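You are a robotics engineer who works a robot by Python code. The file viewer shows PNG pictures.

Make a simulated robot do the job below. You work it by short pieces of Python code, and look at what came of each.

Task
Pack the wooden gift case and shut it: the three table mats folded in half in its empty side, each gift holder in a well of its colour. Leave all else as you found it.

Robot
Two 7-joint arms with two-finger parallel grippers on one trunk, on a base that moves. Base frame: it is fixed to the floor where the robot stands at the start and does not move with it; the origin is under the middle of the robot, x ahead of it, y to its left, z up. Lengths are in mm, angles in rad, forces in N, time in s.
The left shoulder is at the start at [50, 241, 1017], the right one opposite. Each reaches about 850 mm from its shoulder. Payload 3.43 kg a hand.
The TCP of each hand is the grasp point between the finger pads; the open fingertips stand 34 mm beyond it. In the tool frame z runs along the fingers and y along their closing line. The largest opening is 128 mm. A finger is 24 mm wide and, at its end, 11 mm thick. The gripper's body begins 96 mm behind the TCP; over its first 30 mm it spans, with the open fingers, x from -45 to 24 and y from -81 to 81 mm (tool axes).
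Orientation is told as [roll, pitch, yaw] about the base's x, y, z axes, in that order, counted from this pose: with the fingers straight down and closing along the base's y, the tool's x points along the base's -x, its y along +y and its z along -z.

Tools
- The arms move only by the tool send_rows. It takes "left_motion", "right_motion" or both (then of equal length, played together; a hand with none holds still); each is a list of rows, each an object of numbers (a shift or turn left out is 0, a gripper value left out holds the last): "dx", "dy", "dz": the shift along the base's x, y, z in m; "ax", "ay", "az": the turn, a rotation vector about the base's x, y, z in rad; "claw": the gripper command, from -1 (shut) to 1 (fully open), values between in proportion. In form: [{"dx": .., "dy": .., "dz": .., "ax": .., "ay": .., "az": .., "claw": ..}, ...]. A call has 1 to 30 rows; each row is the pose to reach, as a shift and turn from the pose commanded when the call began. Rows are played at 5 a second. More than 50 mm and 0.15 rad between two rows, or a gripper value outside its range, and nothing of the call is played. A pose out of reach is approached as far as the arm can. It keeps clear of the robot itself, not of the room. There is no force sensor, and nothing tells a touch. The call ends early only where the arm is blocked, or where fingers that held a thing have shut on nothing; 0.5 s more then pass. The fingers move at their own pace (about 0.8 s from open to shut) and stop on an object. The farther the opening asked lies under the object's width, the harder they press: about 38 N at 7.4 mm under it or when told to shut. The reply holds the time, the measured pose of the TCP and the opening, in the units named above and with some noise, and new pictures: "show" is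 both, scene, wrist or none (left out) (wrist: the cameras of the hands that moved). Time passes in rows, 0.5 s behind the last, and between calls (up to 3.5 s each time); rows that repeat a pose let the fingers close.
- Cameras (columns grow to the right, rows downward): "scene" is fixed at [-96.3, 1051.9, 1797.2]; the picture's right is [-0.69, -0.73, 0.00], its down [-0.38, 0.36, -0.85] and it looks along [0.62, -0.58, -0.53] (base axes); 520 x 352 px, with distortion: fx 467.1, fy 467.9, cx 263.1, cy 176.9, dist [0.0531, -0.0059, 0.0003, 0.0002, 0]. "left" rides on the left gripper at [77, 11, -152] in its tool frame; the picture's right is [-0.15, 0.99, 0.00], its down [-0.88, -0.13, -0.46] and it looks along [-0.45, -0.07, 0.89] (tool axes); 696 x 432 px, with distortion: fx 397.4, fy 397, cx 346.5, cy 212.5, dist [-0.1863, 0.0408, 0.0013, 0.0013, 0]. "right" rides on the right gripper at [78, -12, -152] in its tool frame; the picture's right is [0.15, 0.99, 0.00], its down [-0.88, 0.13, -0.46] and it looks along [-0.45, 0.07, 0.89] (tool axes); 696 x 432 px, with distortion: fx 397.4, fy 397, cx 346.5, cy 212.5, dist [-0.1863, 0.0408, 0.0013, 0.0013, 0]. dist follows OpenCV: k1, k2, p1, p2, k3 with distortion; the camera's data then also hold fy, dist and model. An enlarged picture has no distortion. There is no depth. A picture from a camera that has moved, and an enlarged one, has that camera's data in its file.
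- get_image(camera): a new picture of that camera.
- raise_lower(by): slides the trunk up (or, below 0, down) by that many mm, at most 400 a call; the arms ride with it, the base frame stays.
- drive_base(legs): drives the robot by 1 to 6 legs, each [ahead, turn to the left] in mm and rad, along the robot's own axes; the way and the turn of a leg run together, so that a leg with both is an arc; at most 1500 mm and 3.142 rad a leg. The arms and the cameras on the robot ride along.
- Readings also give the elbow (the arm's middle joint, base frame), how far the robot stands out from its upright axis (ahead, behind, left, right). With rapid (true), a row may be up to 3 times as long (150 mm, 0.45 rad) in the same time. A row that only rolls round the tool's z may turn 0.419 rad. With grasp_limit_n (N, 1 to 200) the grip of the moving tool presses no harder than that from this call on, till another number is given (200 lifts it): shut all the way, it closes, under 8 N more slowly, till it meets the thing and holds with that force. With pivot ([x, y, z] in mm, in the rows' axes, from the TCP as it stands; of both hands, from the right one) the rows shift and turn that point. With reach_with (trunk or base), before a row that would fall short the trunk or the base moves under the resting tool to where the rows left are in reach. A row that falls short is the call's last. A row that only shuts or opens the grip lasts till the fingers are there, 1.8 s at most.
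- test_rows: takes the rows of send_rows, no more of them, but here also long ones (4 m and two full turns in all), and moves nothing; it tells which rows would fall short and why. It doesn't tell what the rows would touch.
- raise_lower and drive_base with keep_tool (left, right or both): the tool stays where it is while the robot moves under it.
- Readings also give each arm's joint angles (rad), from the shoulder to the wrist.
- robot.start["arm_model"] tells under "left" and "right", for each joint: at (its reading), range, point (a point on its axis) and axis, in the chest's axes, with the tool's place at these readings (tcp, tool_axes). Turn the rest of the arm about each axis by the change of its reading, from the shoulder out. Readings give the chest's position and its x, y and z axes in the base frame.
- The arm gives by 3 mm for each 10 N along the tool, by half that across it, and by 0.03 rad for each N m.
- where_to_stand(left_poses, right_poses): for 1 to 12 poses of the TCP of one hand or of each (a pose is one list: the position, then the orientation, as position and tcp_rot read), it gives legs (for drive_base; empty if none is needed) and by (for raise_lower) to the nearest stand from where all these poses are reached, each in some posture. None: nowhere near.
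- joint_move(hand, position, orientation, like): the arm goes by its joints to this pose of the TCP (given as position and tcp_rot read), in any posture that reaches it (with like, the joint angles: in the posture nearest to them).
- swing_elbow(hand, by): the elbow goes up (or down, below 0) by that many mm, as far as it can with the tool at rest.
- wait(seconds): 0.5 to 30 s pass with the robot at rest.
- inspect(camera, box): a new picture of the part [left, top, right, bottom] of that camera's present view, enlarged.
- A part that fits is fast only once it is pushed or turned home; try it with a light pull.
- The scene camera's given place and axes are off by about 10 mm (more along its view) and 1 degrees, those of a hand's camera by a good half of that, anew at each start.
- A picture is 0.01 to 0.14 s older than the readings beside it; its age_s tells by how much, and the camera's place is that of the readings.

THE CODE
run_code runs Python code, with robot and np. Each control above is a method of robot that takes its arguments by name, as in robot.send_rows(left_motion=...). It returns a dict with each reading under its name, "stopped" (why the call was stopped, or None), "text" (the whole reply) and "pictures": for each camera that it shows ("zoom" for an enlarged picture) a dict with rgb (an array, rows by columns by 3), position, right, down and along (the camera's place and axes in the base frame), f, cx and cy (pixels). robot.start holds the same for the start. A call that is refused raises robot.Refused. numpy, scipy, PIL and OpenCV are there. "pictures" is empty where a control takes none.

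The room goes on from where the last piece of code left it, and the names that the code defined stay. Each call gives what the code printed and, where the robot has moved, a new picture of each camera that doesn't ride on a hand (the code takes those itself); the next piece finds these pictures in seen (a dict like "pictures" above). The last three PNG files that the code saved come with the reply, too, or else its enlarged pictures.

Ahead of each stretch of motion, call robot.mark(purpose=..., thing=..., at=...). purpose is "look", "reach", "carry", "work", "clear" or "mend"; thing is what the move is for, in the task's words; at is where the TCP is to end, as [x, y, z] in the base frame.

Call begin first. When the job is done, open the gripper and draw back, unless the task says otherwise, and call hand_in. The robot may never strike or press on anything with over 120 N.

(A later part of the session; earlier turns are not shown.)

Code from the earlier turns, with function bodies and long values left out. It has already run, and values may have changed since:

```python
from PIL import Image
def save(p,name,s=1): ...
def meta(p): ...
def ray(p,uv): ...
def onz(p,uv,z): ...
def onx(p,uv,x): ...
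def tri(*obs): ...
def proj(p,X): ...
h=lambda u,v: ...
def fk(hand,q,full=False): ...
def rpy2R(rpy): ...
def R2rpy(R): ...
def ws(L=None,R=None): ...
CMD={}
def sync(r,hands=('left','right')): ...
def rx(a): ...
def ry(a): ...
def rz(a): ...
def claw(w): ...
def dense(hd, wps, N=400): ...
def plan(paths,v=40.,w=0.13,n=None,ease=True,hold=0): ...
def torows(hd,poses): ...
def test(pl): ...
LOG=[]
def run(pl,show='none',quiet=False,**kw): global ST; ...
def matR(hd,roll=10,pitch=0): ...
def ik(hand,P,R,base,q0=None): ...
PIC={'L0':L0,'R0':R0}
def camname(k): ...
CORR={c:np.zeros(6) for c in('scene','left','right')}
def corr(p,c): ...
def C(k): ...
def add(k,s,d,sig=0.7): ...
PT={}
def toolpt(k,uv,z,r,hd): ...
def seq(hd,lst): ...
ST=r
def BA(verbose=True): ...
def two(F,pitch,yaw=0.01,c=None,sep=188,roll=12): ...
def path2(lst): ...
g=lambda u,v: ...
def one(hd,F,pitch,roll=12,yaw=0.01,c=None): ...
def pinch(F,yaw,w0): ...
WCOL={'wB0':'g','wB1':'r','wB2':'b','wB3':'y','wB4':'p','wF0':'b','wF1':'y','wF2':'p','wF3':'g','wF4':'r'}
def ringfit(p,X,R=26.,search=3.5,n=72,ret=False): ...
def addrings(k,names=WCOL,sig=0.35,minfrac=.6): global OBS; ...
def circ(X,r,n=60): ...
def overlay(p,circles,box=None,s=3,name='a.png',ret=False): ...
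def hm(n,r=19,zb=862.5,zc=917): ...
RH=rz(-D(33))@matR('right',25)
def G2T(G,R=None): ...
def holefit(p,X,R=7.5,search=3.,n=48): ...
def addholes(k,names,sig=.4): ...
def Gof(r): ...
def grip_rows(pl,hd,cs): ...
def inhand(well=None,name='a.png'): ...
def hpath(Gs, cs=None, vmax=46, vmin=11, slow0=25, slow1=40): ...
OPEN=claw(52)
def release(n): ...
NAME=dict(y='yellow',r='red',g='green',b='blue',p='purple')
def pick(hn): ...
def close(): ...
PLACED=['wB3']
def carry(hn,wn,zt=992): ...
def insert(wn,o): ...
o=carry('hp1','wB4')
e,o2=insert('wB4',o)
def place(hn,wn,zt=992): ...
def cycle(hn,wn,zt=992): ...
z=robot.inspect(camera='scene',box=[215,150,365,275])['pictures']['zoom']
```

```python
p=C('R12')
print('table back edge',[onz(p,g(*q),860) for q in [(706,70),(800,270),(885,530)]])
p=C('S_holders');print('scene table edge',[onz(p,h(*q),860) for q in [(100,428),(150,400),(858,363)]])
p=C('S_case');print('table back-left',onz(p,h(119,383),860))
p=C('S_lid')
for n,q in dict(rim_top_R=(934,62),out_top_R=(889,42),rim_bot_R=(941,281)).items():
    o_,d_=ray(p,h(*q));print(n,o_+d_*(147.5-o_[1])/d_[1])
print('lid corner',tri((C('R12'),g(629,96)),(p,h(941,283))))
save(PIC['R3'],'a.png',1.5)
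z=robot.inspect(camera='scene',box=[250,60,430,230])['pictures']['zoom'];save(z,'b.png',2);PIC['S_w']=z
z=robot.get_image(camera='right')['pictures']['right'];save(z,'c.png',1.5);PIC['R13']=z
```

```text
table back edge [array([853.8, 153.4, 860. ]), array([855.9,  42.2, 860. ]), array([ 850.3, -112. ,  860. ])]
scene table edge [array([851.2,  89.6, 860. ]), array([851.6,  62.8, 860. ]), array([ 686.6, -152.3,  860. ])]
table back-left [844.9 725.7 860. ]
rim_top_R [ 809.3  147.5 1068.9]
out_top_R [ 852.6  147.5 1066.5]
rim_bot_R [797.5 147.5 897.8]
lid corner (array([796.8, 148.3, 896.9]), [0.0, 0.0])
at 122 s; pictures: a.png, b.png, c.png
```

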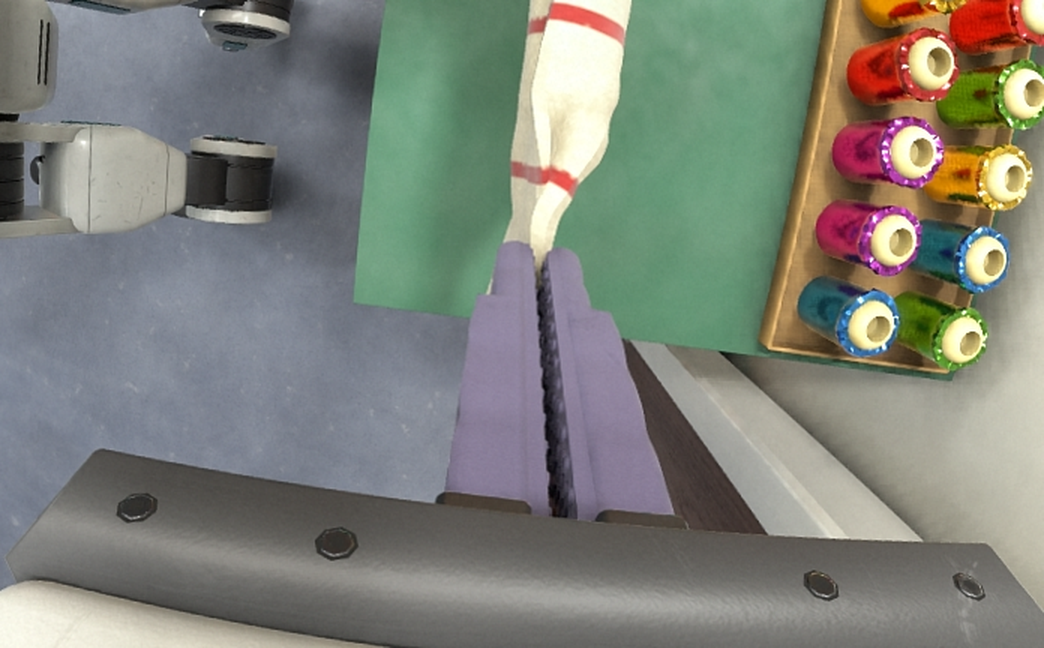

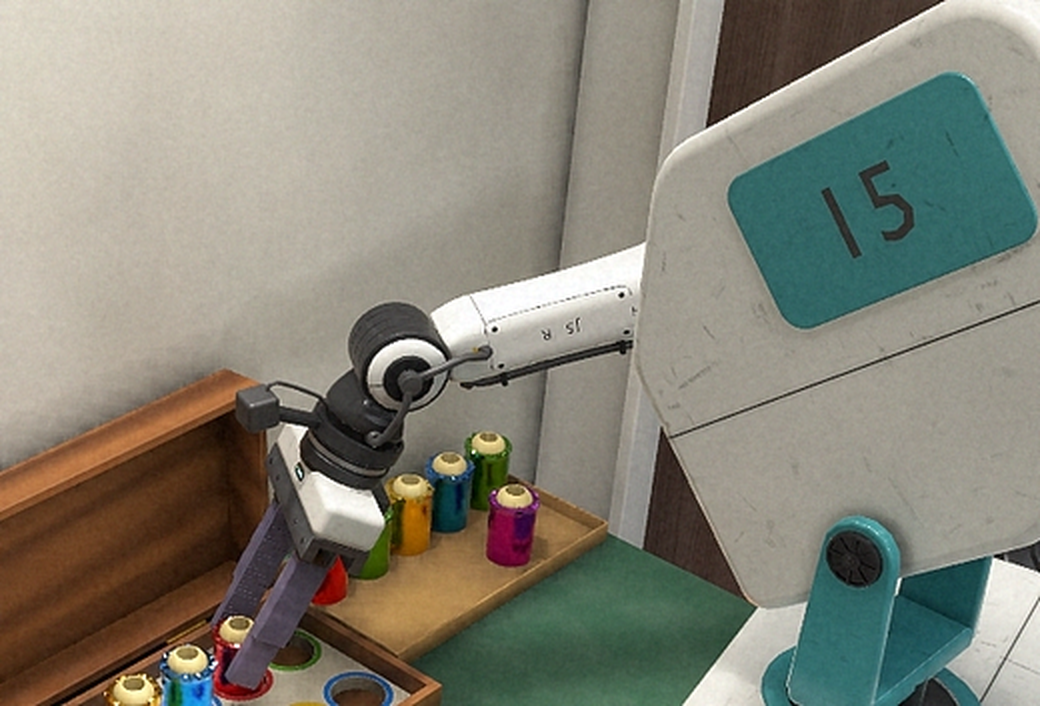

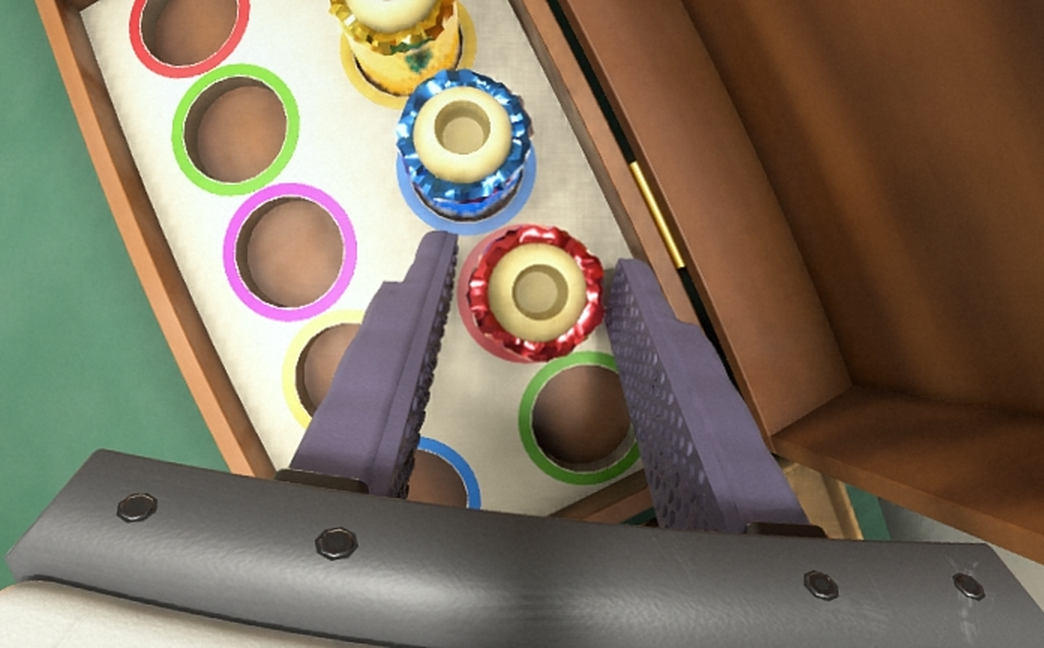

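```python
p=C('R0')
print('floor pts',[onz(p,q,0) for q in [(300,192),(335,196),(306,150),(290,149),(65,122),(0,143)]])
def vline(views):
    # vertical edge from image points in several views -> x,y
    A=[];b=[]
    for p,uv in views:
        o,d=ray(p,uv);n=np.array([-d[1],d[0]]);n/=np.linalg.norm(n);A.append(n);b.append(n@o[:2])
    x=np.linalg.lstsq(np.array(A),np.array(b),rcond=None)[0];return x,np.array(A)@x-b
sw=C('S_w')
print('inner corner',vline([(sw,h(587,10)),(sw,h(535,470)),(C('R0'),(333,215)),]))
im=Image.fromarray(PIC['R0']['rgb']).crop((180,110,380,350)).resize((800,960),Image.LANCZOS);im.save('a.png')
for n,q in dict(inner=(560,250),frameL=(680,30),frameM=(693,30),frameR=(722,30)).items():
    o_,d_=ray(sw,h(*q));print(n,[ (o_+d_*(yy-o_[1])/d_[1])[:2] for yy in(-200,-230,-260,-290,-320)])
print(LOG[-10][:900])
```

```text
floor pts [array([ 892.8, -254.5,    0. ]), array([ 889.6, -135.4,    0. ]), array([ 742.1, -251.2,   -0. ]), array([ 746.3, -302.8,    0. ]), array([  747.2, -1099. ,     0. ]), array([  854.1, -1404.3,     0. ])]
inner corner (array([ 767.5, -149.4]), array([ 0.5, -0.5,  0. ]))
inner [array([ 803.5, -200. ]), array([ 825., -230.]), array([ 846.4, -260. ]), array([ 867.8, -290. ]), array([ 889.2, -320. ])]
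frameL [array([ 715.3, -200. ]), array([ 734.6, -230. ]), array([ 753.9, -260. ]), array([ 773.3, -290. ]), array([ 792.6, -320. ])]
frameM [array([ 703.9, -200. ]), array([ 723., -230.]), array([ 742., -260.]), array([ 761., -290.]), array([ 780.1, -320. ])]
frameR [array([ 678.9, -200. ]), array([ 697.4, -230. ]), array([ 715.8, -260. ]), array([ 734.3, -290. ]), array([ 752.7, -320. ])]
t: 103.5
left_position: [633.7, 663.7, 960.4]
left_tcp_rot: [-0.707, 0.159, 1.447]
left_grip_width: 22.2
left_joint angles: [1.986, 1.133, -2.032, 1.976, -1.71, 0.745, -0.922]
left_elbow: [226.0, 858.0, 1177.0]
right_position: [734.2, 387.6, 931.7]
right_tcp_rot: [0.0, 0.435, -2.15]
right_grip_width: 37.8
right_joint angles: [1.936, 0.396, -2.054, 1.464, -1.272, 0.862, 0.194]
right_elbow: [543.0, 48.0, 1221.0]
right joints allow a turn about the tool's z of: [3.142, -3.142]
trunk travel left (down, up): [-297.0, 104.0]
robot x, y, heading: [148.0, 316.6, 0.212]
stands out: [620.0, 280.0, 580.0, 420.0]
chest position: [150.1, 315.1, 1125.6]
chest axes: [[0.9773, 0.212, 0.0], [-0.212, 0.9773, 0.0], [0.0, 0.0, 1.0]]
at 122 s; pictures: a.png
```

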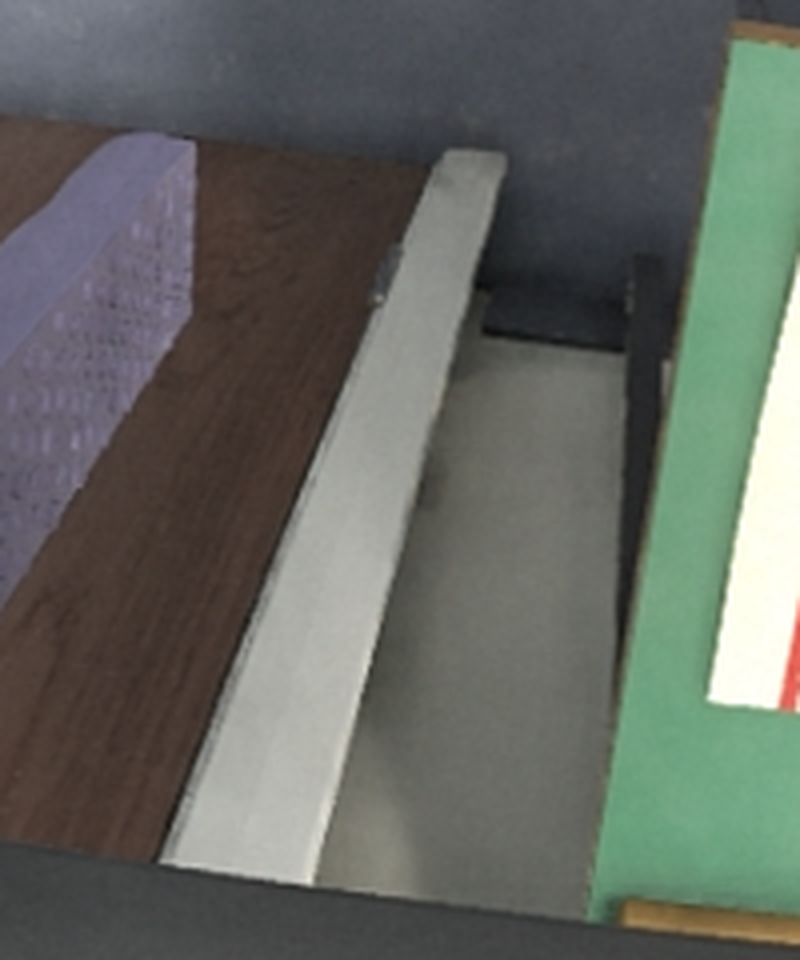

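```python
cycle('hg1','wB0')
z=robot.inspect(camera='scene',box=[215,150,365,275])['pictures']['zoom'];save(z,'b.png',2)
```

```text
hg1 rows 11 G [790.9  41.7 909.1] top-G [ 0.5  0.1 17.9] R 8.12
width 37.8
hg1 -> wB0 rows 12 off [ 0.7  0.1 17.7] w 37.8 err [-0.3 -0.1 -0.2] need [0.1 0.1] R 8.14 nr 3
at 129 s; pictures: scene, c.png, a.png, b.png
```

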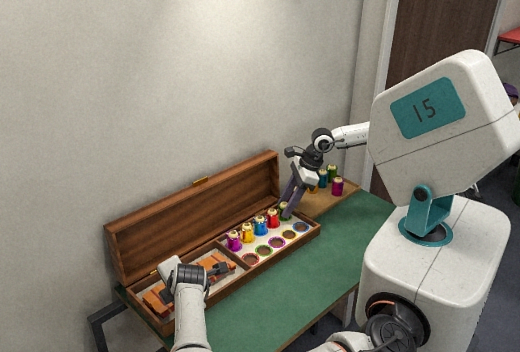

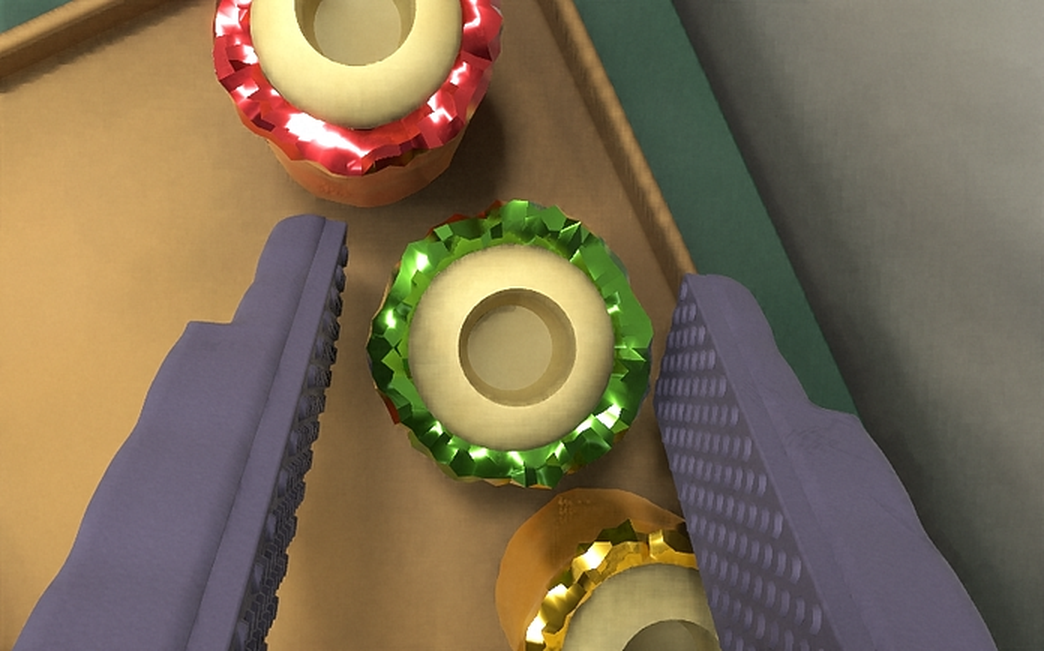

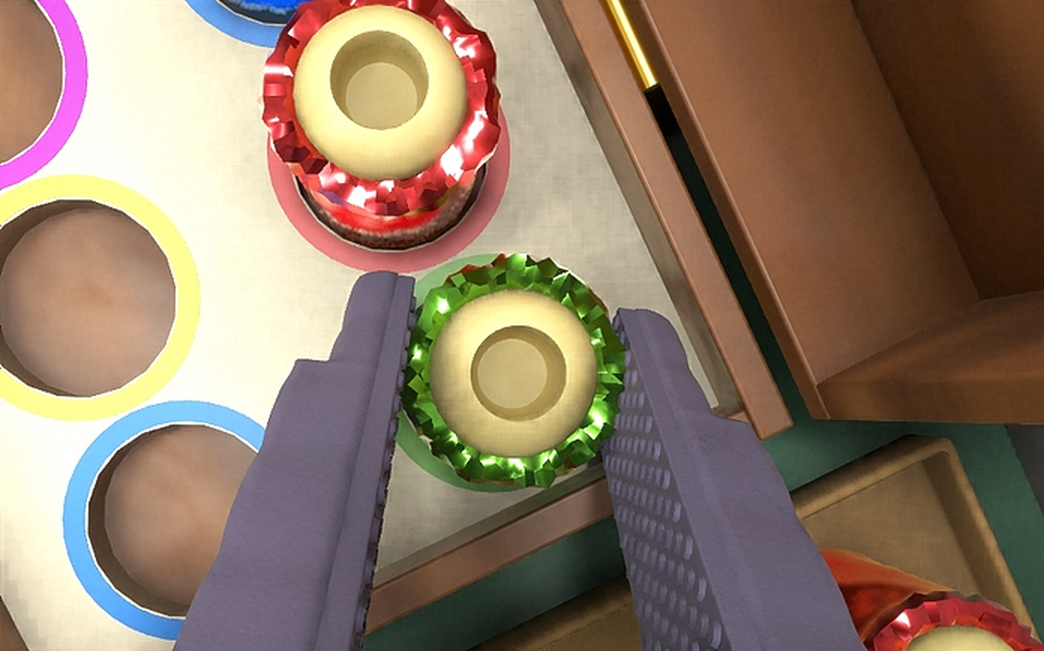

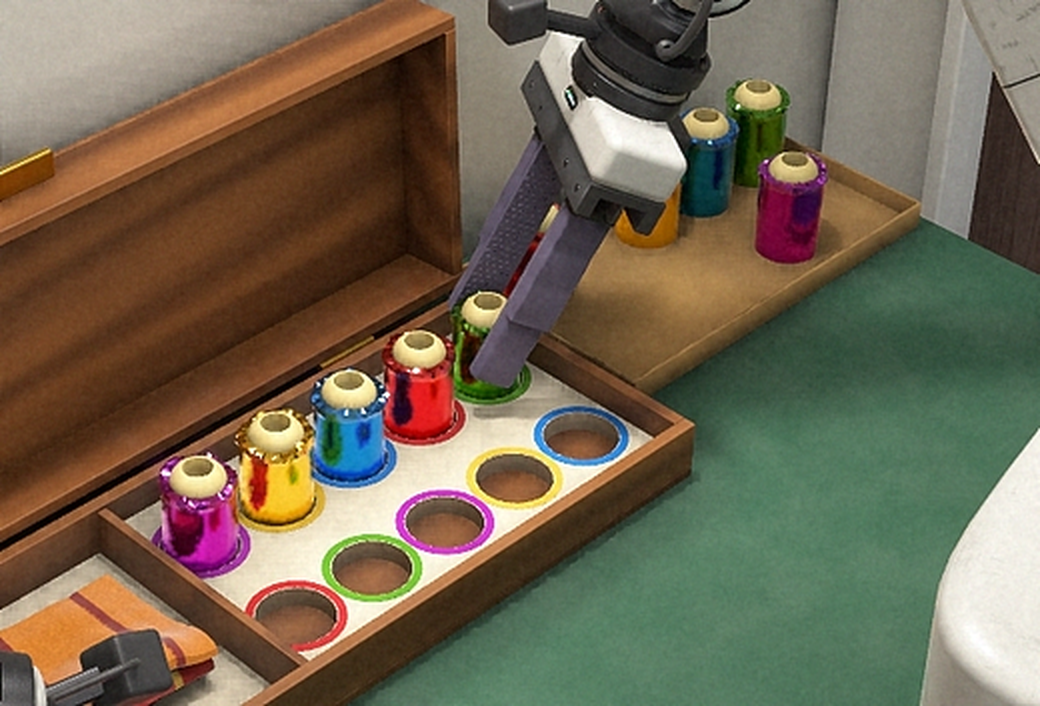

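```python
cycle('hr1','wF4',zt=988)
cycle('hp2','wF2',zt=968)
z=robot.inspect(camera='scene',box=[215,150,365,275])['pictures']['zoom'];save(z,'b.png',2)
```

```text
hr1 rows 9 G [790.1  92.7 909.3] top-G [ 0.9  0.  17.8] R 8.14
width 38.0
hr1 -> wF4 rows 17 off [ 0.8 -0.1 17.9] w 38.0 err [-0.3 -0.2 -0.1] need [ 0.1 -0.3] R 8.13 nr 2
hp2 rows 16 G [721.6 -60.5 909. ] top-G [ 1.  -0.1 18.1] R 8.14
width 38.2
hp2 -> wF2 rows 16 off [ 0.7 -0.2 18.1] w 38.2 err [-0.5 -0.4 -0.2] need [0.3 0.4] R 8.15 nr 3
at 147 s; pictures: scene, c.png, a.png, b.png
```

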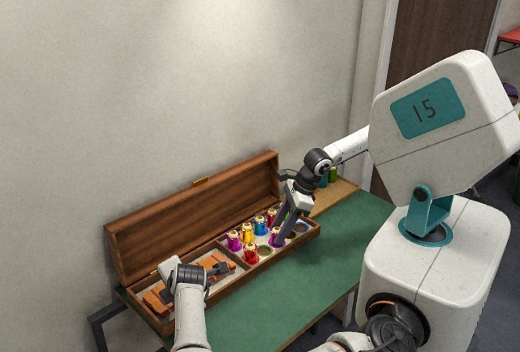

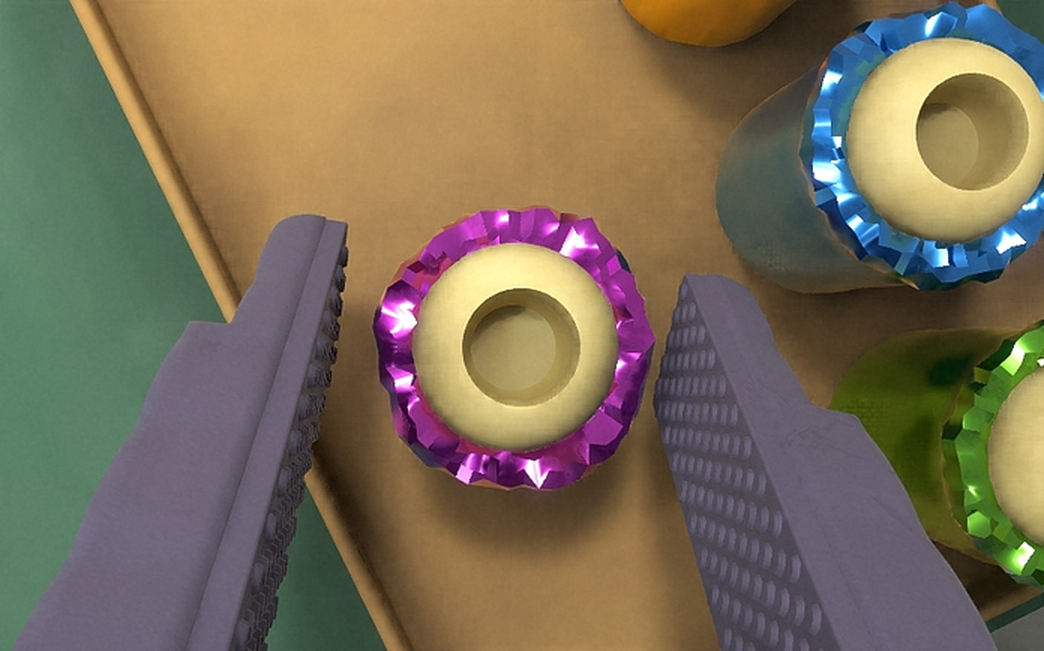

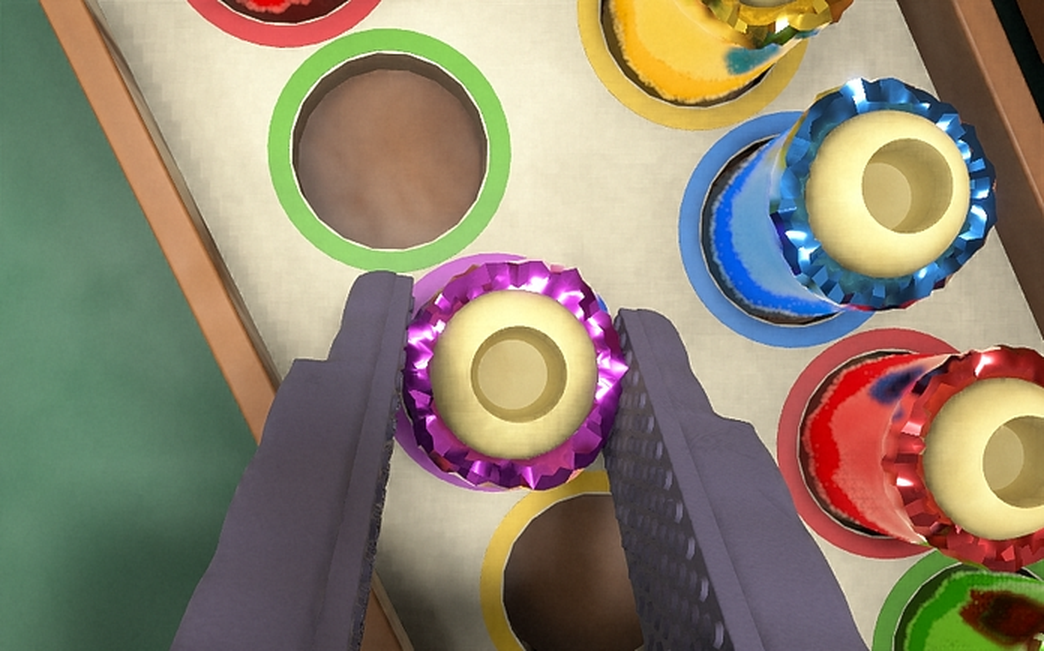

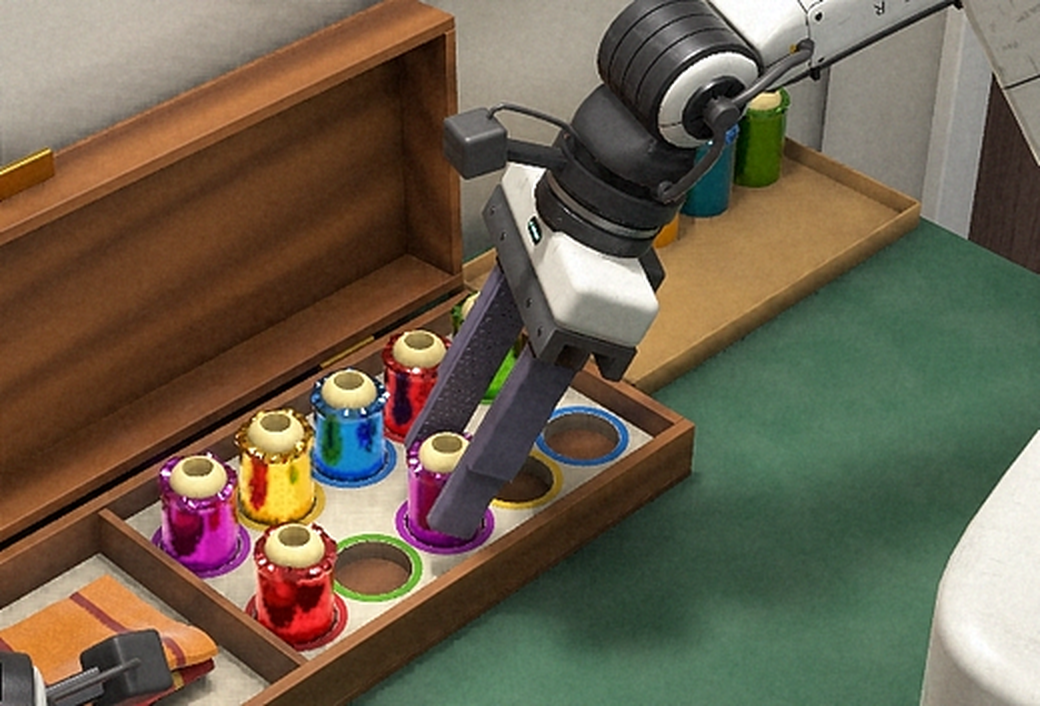

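```python
cycle('hy1','wF1',zt=972)
cycle('hb1','wF0',zt=972)
z=robot.inspect(camera='scene',box=[215,150,365,275])['pictures']['zoom'];save(z,'b.png',2)
```

```text
hy1 rows 14 G [791.3  -9.  909.6] top-G [ 0.6 -0.2 17.5] R 8.14
width 38.2
right t 153.9 pos [670.1, 192.7, 991.3] err [  8.3 -35.7  59.8] rot mrad [-1.1 -4.7 -4.4] w 23.2 q [2.175, 1.07, -2.044, 1.958, -1.311, 1.094, 0.044]
STOPPED stopped in row 9 (right hand): the held thing left the tool; the commanded pose is now the measured one
t: 153.9
left_position: [633.7, 663.6, 960.5]
left_tcp_rot: [-0.707, 0.159, 1.447]
left_grip_width: 22.2
left_joint angles: [1.986, 1.133, -2.032, 1.976, -1.71, 0.745, -0.922]
left_elbow: [226.0, 858.0, 1177.0]
right_position: [670.1, 192.7, 991.3]
right_tcp_rot: [0.005, 0.438, -2.149]
right_grip_width: 23.2
right_joint angles: [2.175, 1.07, -2.044, 1.958, -1.311, 1.094, 0.044]
right_elbow: [443.0, -137.0, 1211.0]
right joints allow a turn about the tool's z of: [2.967, -2.967]
trunk travel left (down, up): [-297.0, 104.0]
robot x, y, heading: [148.0, 316.6, 0.212]
stands out: [590.0, 280.0, 580.0, 570.0]
chest position: [150.0, 315.1, 1125.5]
chest axes: [[0.9773, 0.212, 0.0001], [-0.212, 0.9773, 0.0], [-0.0001, 0.0, 1.0]]
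stopped in row 9 (right hand): the held thing left the tool; the commanded pose is now the measured one
hy1 -> wF1 rows 14 off [ 0.8 -0.2 17.8] w 23.2 err [  8.4 -35.7  59.8] need [-7.6 36.6] R 8.76 nr 3
Traceback (most recent call last):
  File "code63", line 2, in <module>
    cycle('hy1','wF1',zt=972)
    ~~~~~^^^^^^^^^^^^^^^^^^^^
  File "code58", line 20, in cycle
    close();place(hn,wn,zt)
            ~~~~~^^^^^^^^^^
  File "code58", line 16, in place
    assert ok
           ^^
AssertionError
at 154 s; pictures: scene, c.png, a.png
```

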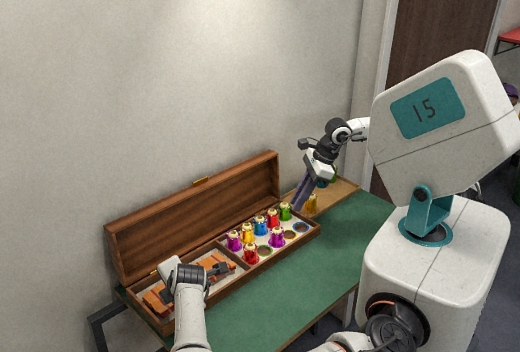

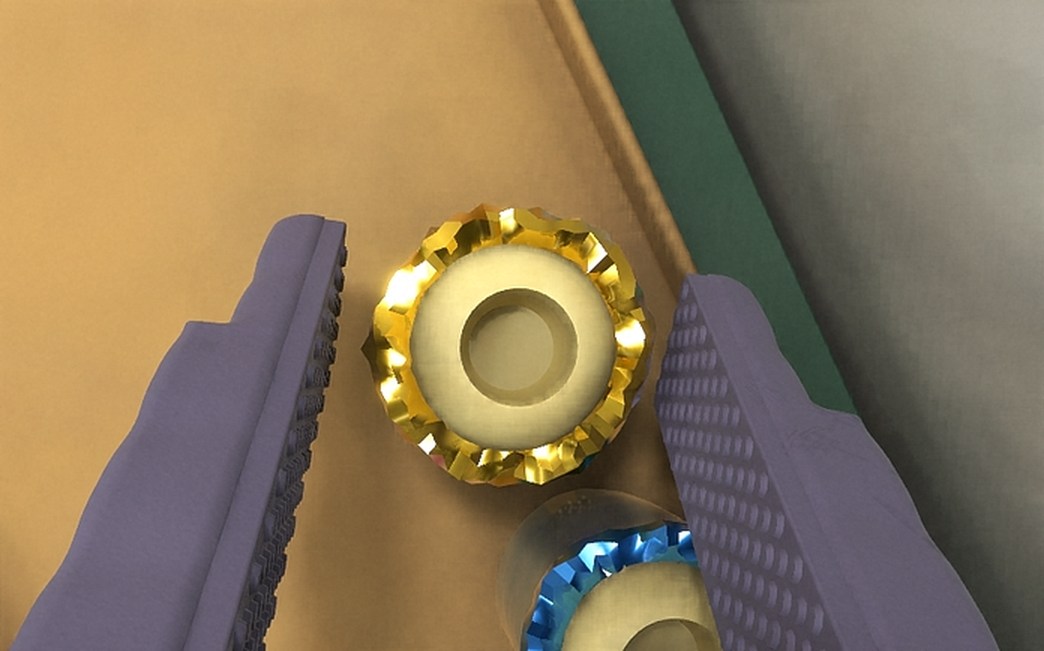

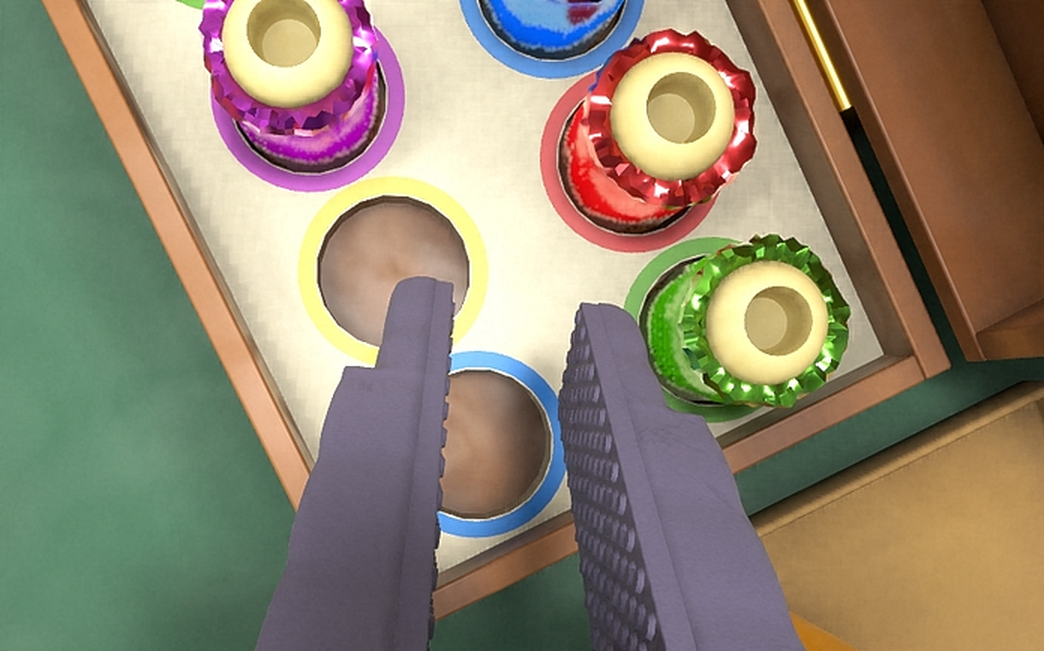

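```python
sync(ST,['right'])
z=robot.inspect(camera='scene',box=[280,160,365,230])['pictures']['zoom'];save(z,'b.png',2);PIC['S_m']=z
z=robot.get_image(camera='right')['pictures']['right'];save(z,'c.png',1.5);PIC['R14']=z
print(LOG[-2][:100]);print([l.split('\n')[0] for l in LOG[-6:]])
```

```text
t: 151.5
left_position: [633.8, 663.7, 960.4]
left_tcp_rot: [-0.707, 0.159, 1.447]
left_grip_width: 
['t: 142.7', 't: 146.4', 't: 146.9', 't: 150.2', 't: 151.5', 't: 153.9']
at 155 s; pictures: b.png, c.png
```

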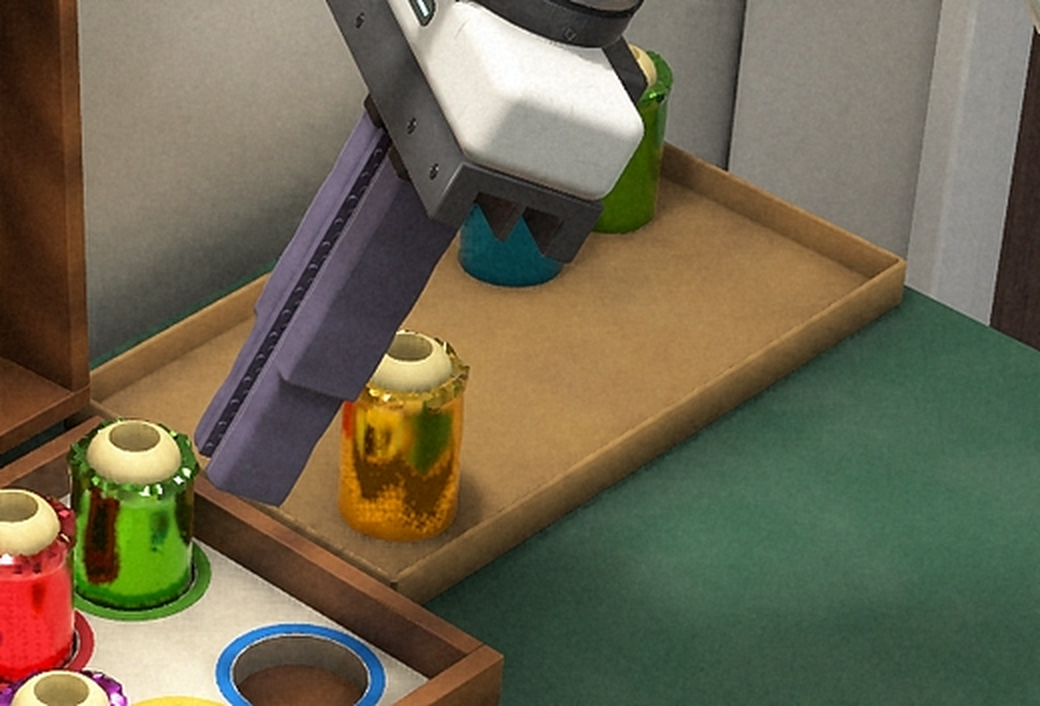

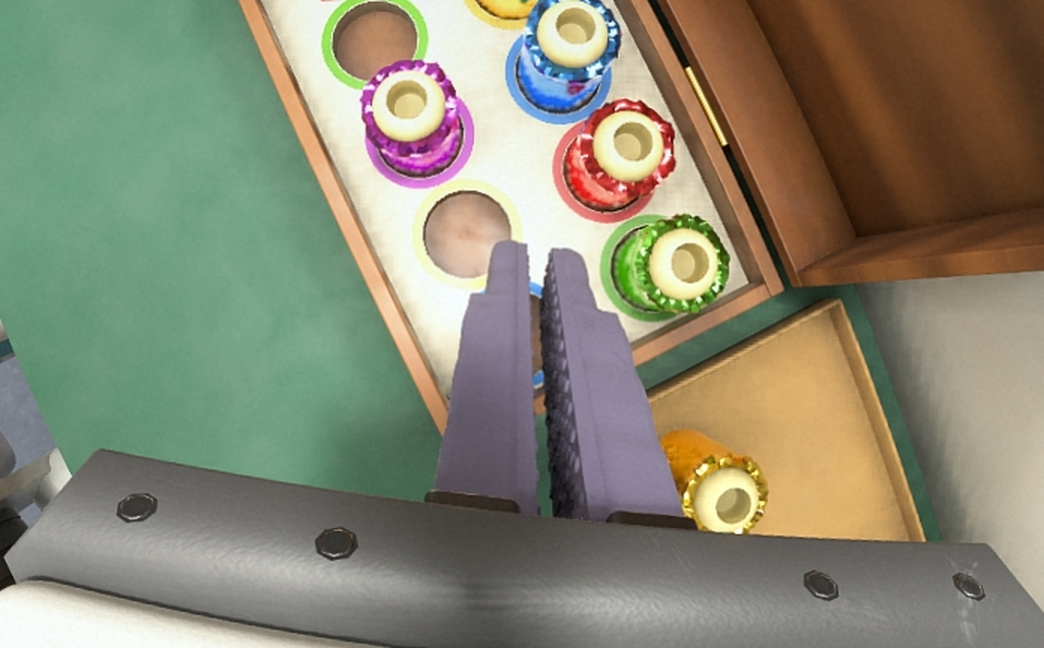

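```python
X,e=tri((C('R14'),g(732,505)),(C('S_m'),h(409,347)));print(X,e)
z=robot.inspect(camera='right',box=[420,260,560,370])['pictures']['zoom'];save(z,'a.png',1.5)
X[2]=927.1
f1=holefit(corr(z,CORR['right']),X,8);f2=holefit(C('S_m'),X,8);print(f1,f2)
PT['hy1']=f1[0].copy()
overlay(C('S_m'),hm('hy1'),(130,130,300,300),5,'b.png')
for n in PLACED:
    f=holefit(C('R14'),PT[n]+[0,0,52.3],8)
    if f and f[2]>.6: print(n,f[0]-PT[n],f[1])
```

```text
[718.2  81.7 927.4] [0.4, 0.4]
(array([719. ,  81.1, 927.1]), np.float64(8.135489203784408), np.float64(1.0), np.float64(0.015396674114266184)) (array([718.6,  81.4, 927.1]), np.float64(7.939152176555028), np.float64(0.8125), np.float64(0.14999784750093678))
wB2 [ 0.   0.3 52.3] 7.990320405406163
wB1 [-0.1  0.6 52.3] 7.997211981109203
wB0 [-0.1  0.1 52.3] 8.040704709862402
wF2 [-0.2  0.1 52.3] 7.924180429989309
at 155 s; pictures: a.png, b.png
```

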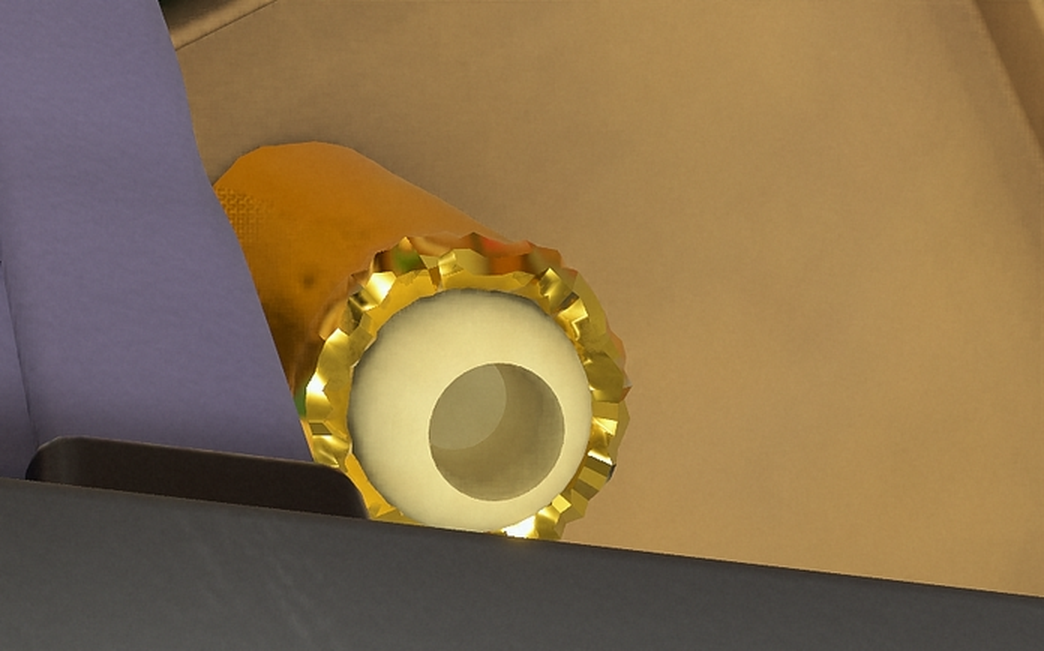

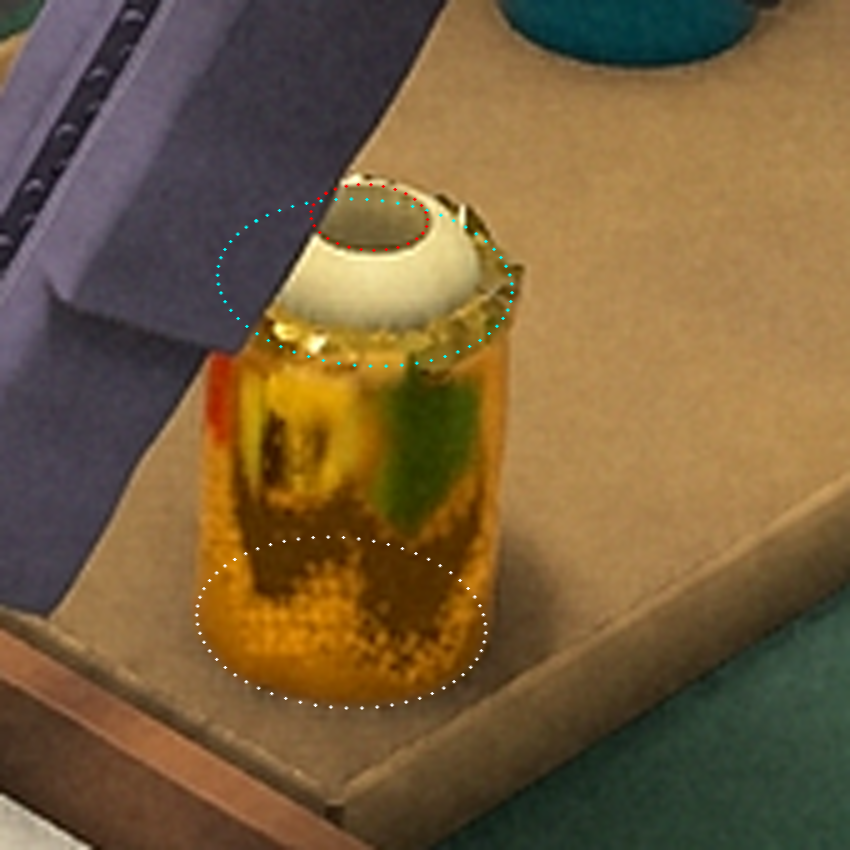

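```python
ZP=905.5;ZW=907.6;HT=21.6
def inhand(well=None,name='a.png'):
    z=robot.inspect(camera='right',box=[200,60,520,300])['pictures']['zoom'];p=corr(z,CORR['right'])
    G=Gof(ST);f=holefit(p,G+[0.7,0,HT],8);out=dict(G=G,top=f[0],R=f[1]);offs=[]
    for n in WCOL:
        if np.linalg.norm(PT[n][:2]-G[:2])<110:
            q=ringfit(p,PT[n])
            if q and q[2]>.55: offs.append(q[0][:2]-PT[n][:2])
    out['ringoff']=np.mean(offs,0) if offs else np.array([.35,-.2]);out['nr']=len(offs)
    if well: out['need']=PT[well][:2]+out['ringoff']-f[0][:2]
    save(z,name,1.5);return out
def close():
    r=run({'right':[(*CMD['right'],-1)]*2},quiet=True,grasp_limit_n=10);print('width',r['right_grip_width'])
x,y,_=PT['hy1'];x-=.3;y+=.4
robot.mark(purpose='mend',thing='yellow gift holder',at=G2T([x,y,ZP]).tolist())
pl=hpath([[x-8,y+22,966],[x,y,948],[x,y,ZP]],OPEN,vmax=34);r=run(pl)
z=robot.inspect(camera='right',box=[230,90,490,290])['pictures']['zoom'];f=holefit(corr(z,CORR['right']),PT['hy1'],8);print(f[0]-Gof(r))
close()
z=robot.inspect(camera='right',box=[230,90,490,290])['pictures']['zoom'];save(z,'c.png',1.5)
z=robot.inspect(camera='scene',box=[275,160,345,225])['pictures']['zoom'];save(z,'b.png',2)
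```

```text
right t 157.4 pos [713.8, 73.8, 925.1] err [ 0.1  0.1 -0.3] rot mrad [ 2.4  0.6 -2.4] w 52.5 q [2.051, 1.278, -2.108, 1.752, -1.285, 1.065, -0.396]
[ 0.4 -0.4 21.9]
width 37.5
at 159 s; pictures: scene, c.png, b.png
```

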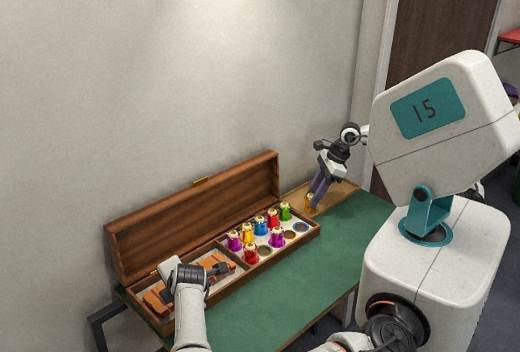

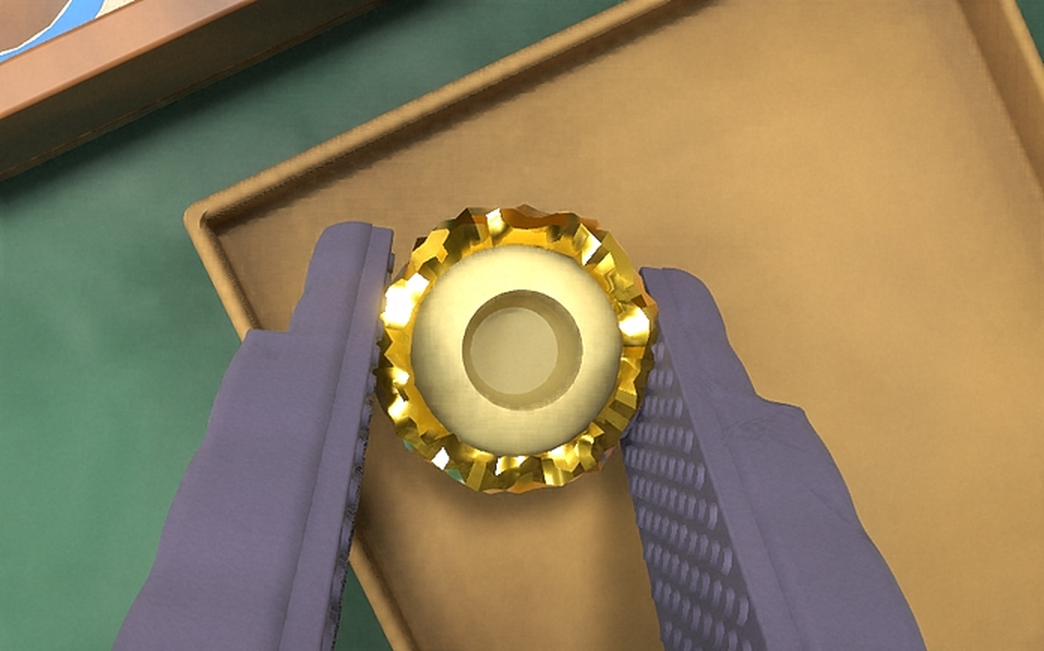

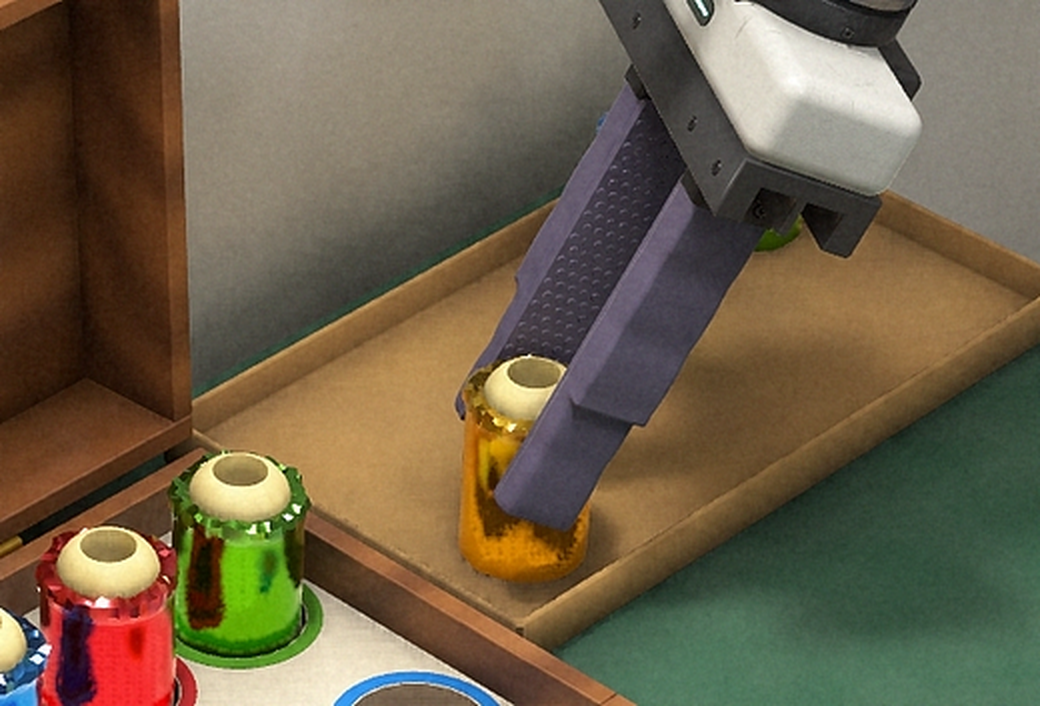

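```python
def place(hn,wn,zt=968,via=None,hover=False):
    G=CMD['right'][0]+22*RH[:,2];x,y=G[:2]
    z=robot.inspect(camera='right',box=[230,90,490,290])['pictures']['zoom'];Gm=Gof(ST);f=holefit(corr(z,CORR['right']),PT[hn],8);off=f[0]-Gm
    assert 36.5<ST['right_grip_width']<39.5 and np.linalg.norm(off[:2])<2.5,(ST['right_grip_width'],off)
    wx,wy,_=PT[wn]+[.45-off[0],-.2-off[1]+.25,0]
    robot.mark(purpose='carry',thing=NAME[hn[1]]+' gift holder',at=G2T([wx,wy,ZW]).tolist())
    Gs=[[x,y,zt-18]]+via+[[wx+2,wy-22,zt-1],[wx,wy,zt-16],[wx,wy,930 if hover else ZW]]
    pl=hpath(Gs,vmax=34,slow0=40,slow1=40 if hover else 55);r=run(pl,quiet=True);assert not r['stopped']
    if hover:
        o=inhand(wn);print('hover',o);assert np.linalg.norm(o['need'])<2 and abs(o['R']-8.12)<.1
        wx+=o['need'][0];wy+=o['need'][1];r=run(plan({'right':[(G2T([wx,wy,ZW]),RH)]},v=11),quiet=True)
    e=Gof(r)-[wx,wy,ZW]
    o=inhand(wn);print(hn,'->',wn,'rows',len(pl['right']),'off',off,'w',r['right_grip_width'],'err',e,'need',o['need'],'R %.2f'%o['R'],'nr',o['nr'])
    assert abs(e[2])<1.2 and abs(o['R']-8.12)<.1 and not r['stopped']
    release(NAME[hn[1]]+' gift holder');PLACED.append(wn)
place('hy1','wF1',966,[[700,108,966]],hover=True)
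z=robot.inspect(camera='scene',box=[215,150,365,275])['pictures']['zoom'];save(z,'b.png',2)
```

```text
hover {'G': array([667. , 236.8, 929.8]), 'top': array([667.7, 236.2, 951.4]), 'R': np.float64(8.120460931041999), 'ringoff': array([ 0.4, -0.2]), 'nr': 2, 'need': array([ 0.1, -0.5])}
hy1 -> wF1 rows 13 off [ 0.7 -0.6 21.8] w 37.8 err [ 0.2  0.4 -0.3] need [-0.3 -0.2] R 8.13 nr 3
at 164 s; pictures: scene, a.png, b.png
```

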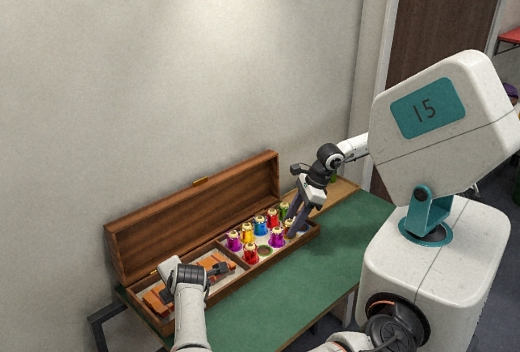

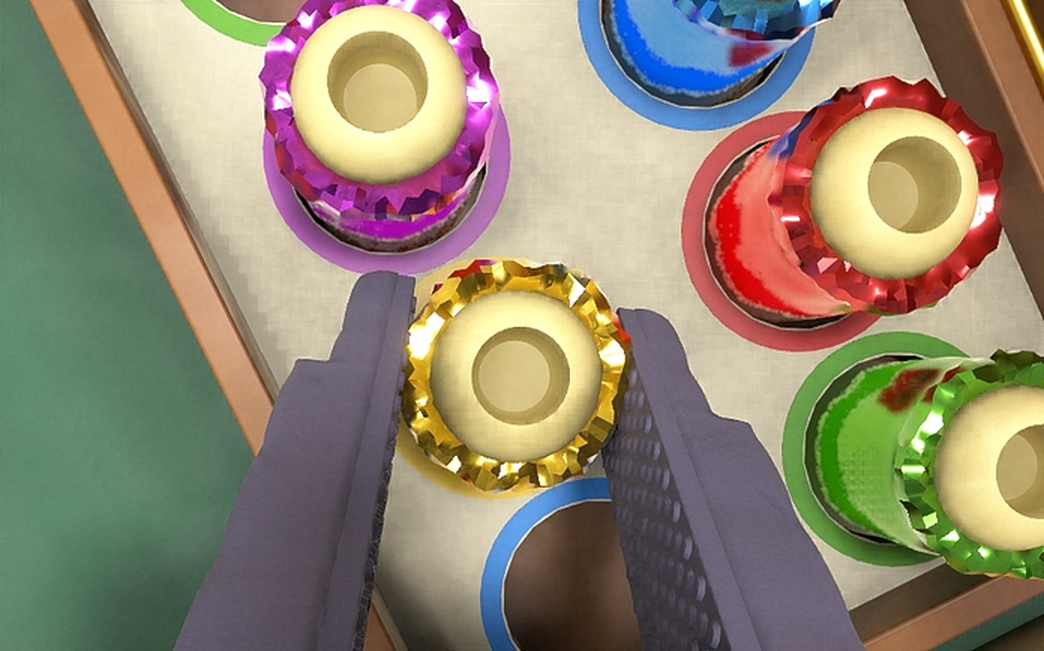

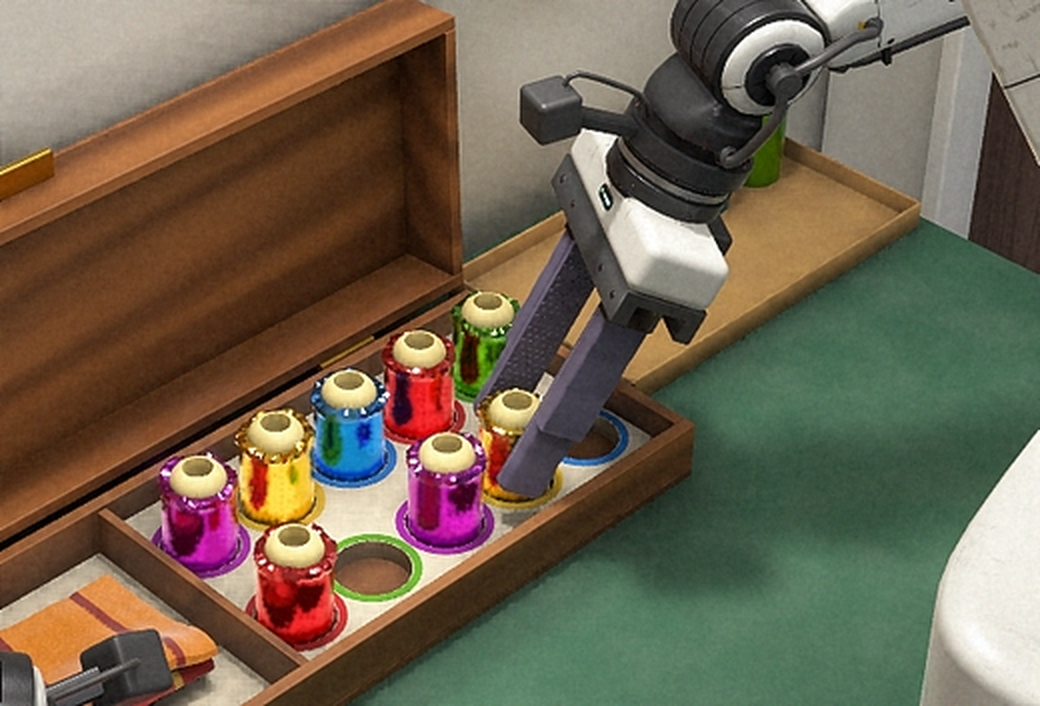

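```python
ZP=906.5;ZW=908.6;HT=20.6
d=pick('hb1');assert np.linalg.norm(d[:2])<2.5
close();place('hb1','wF0',968,[[782,-36,968],[692,105,968]])
z=robot.inspect(camera='scene',box=[215,150,365,275])['pictures']['zoom'];save(z,'b.png',2)
```

```text
hb1 rows 14 G [792.2 -59.9 906.4] top-G [ 0.1 -0.4 20.7] R 8.13
width 37.8
hb1 -> wF0 rows 18 off [ 0.5 -0.6 20.8] w 37.8 err [ 0.1  0.1 -0. ] need [-0.2 -0.4] R 8.13 nr 2
at 174 s; pictures: scene, c.png, a.png, b.png
```

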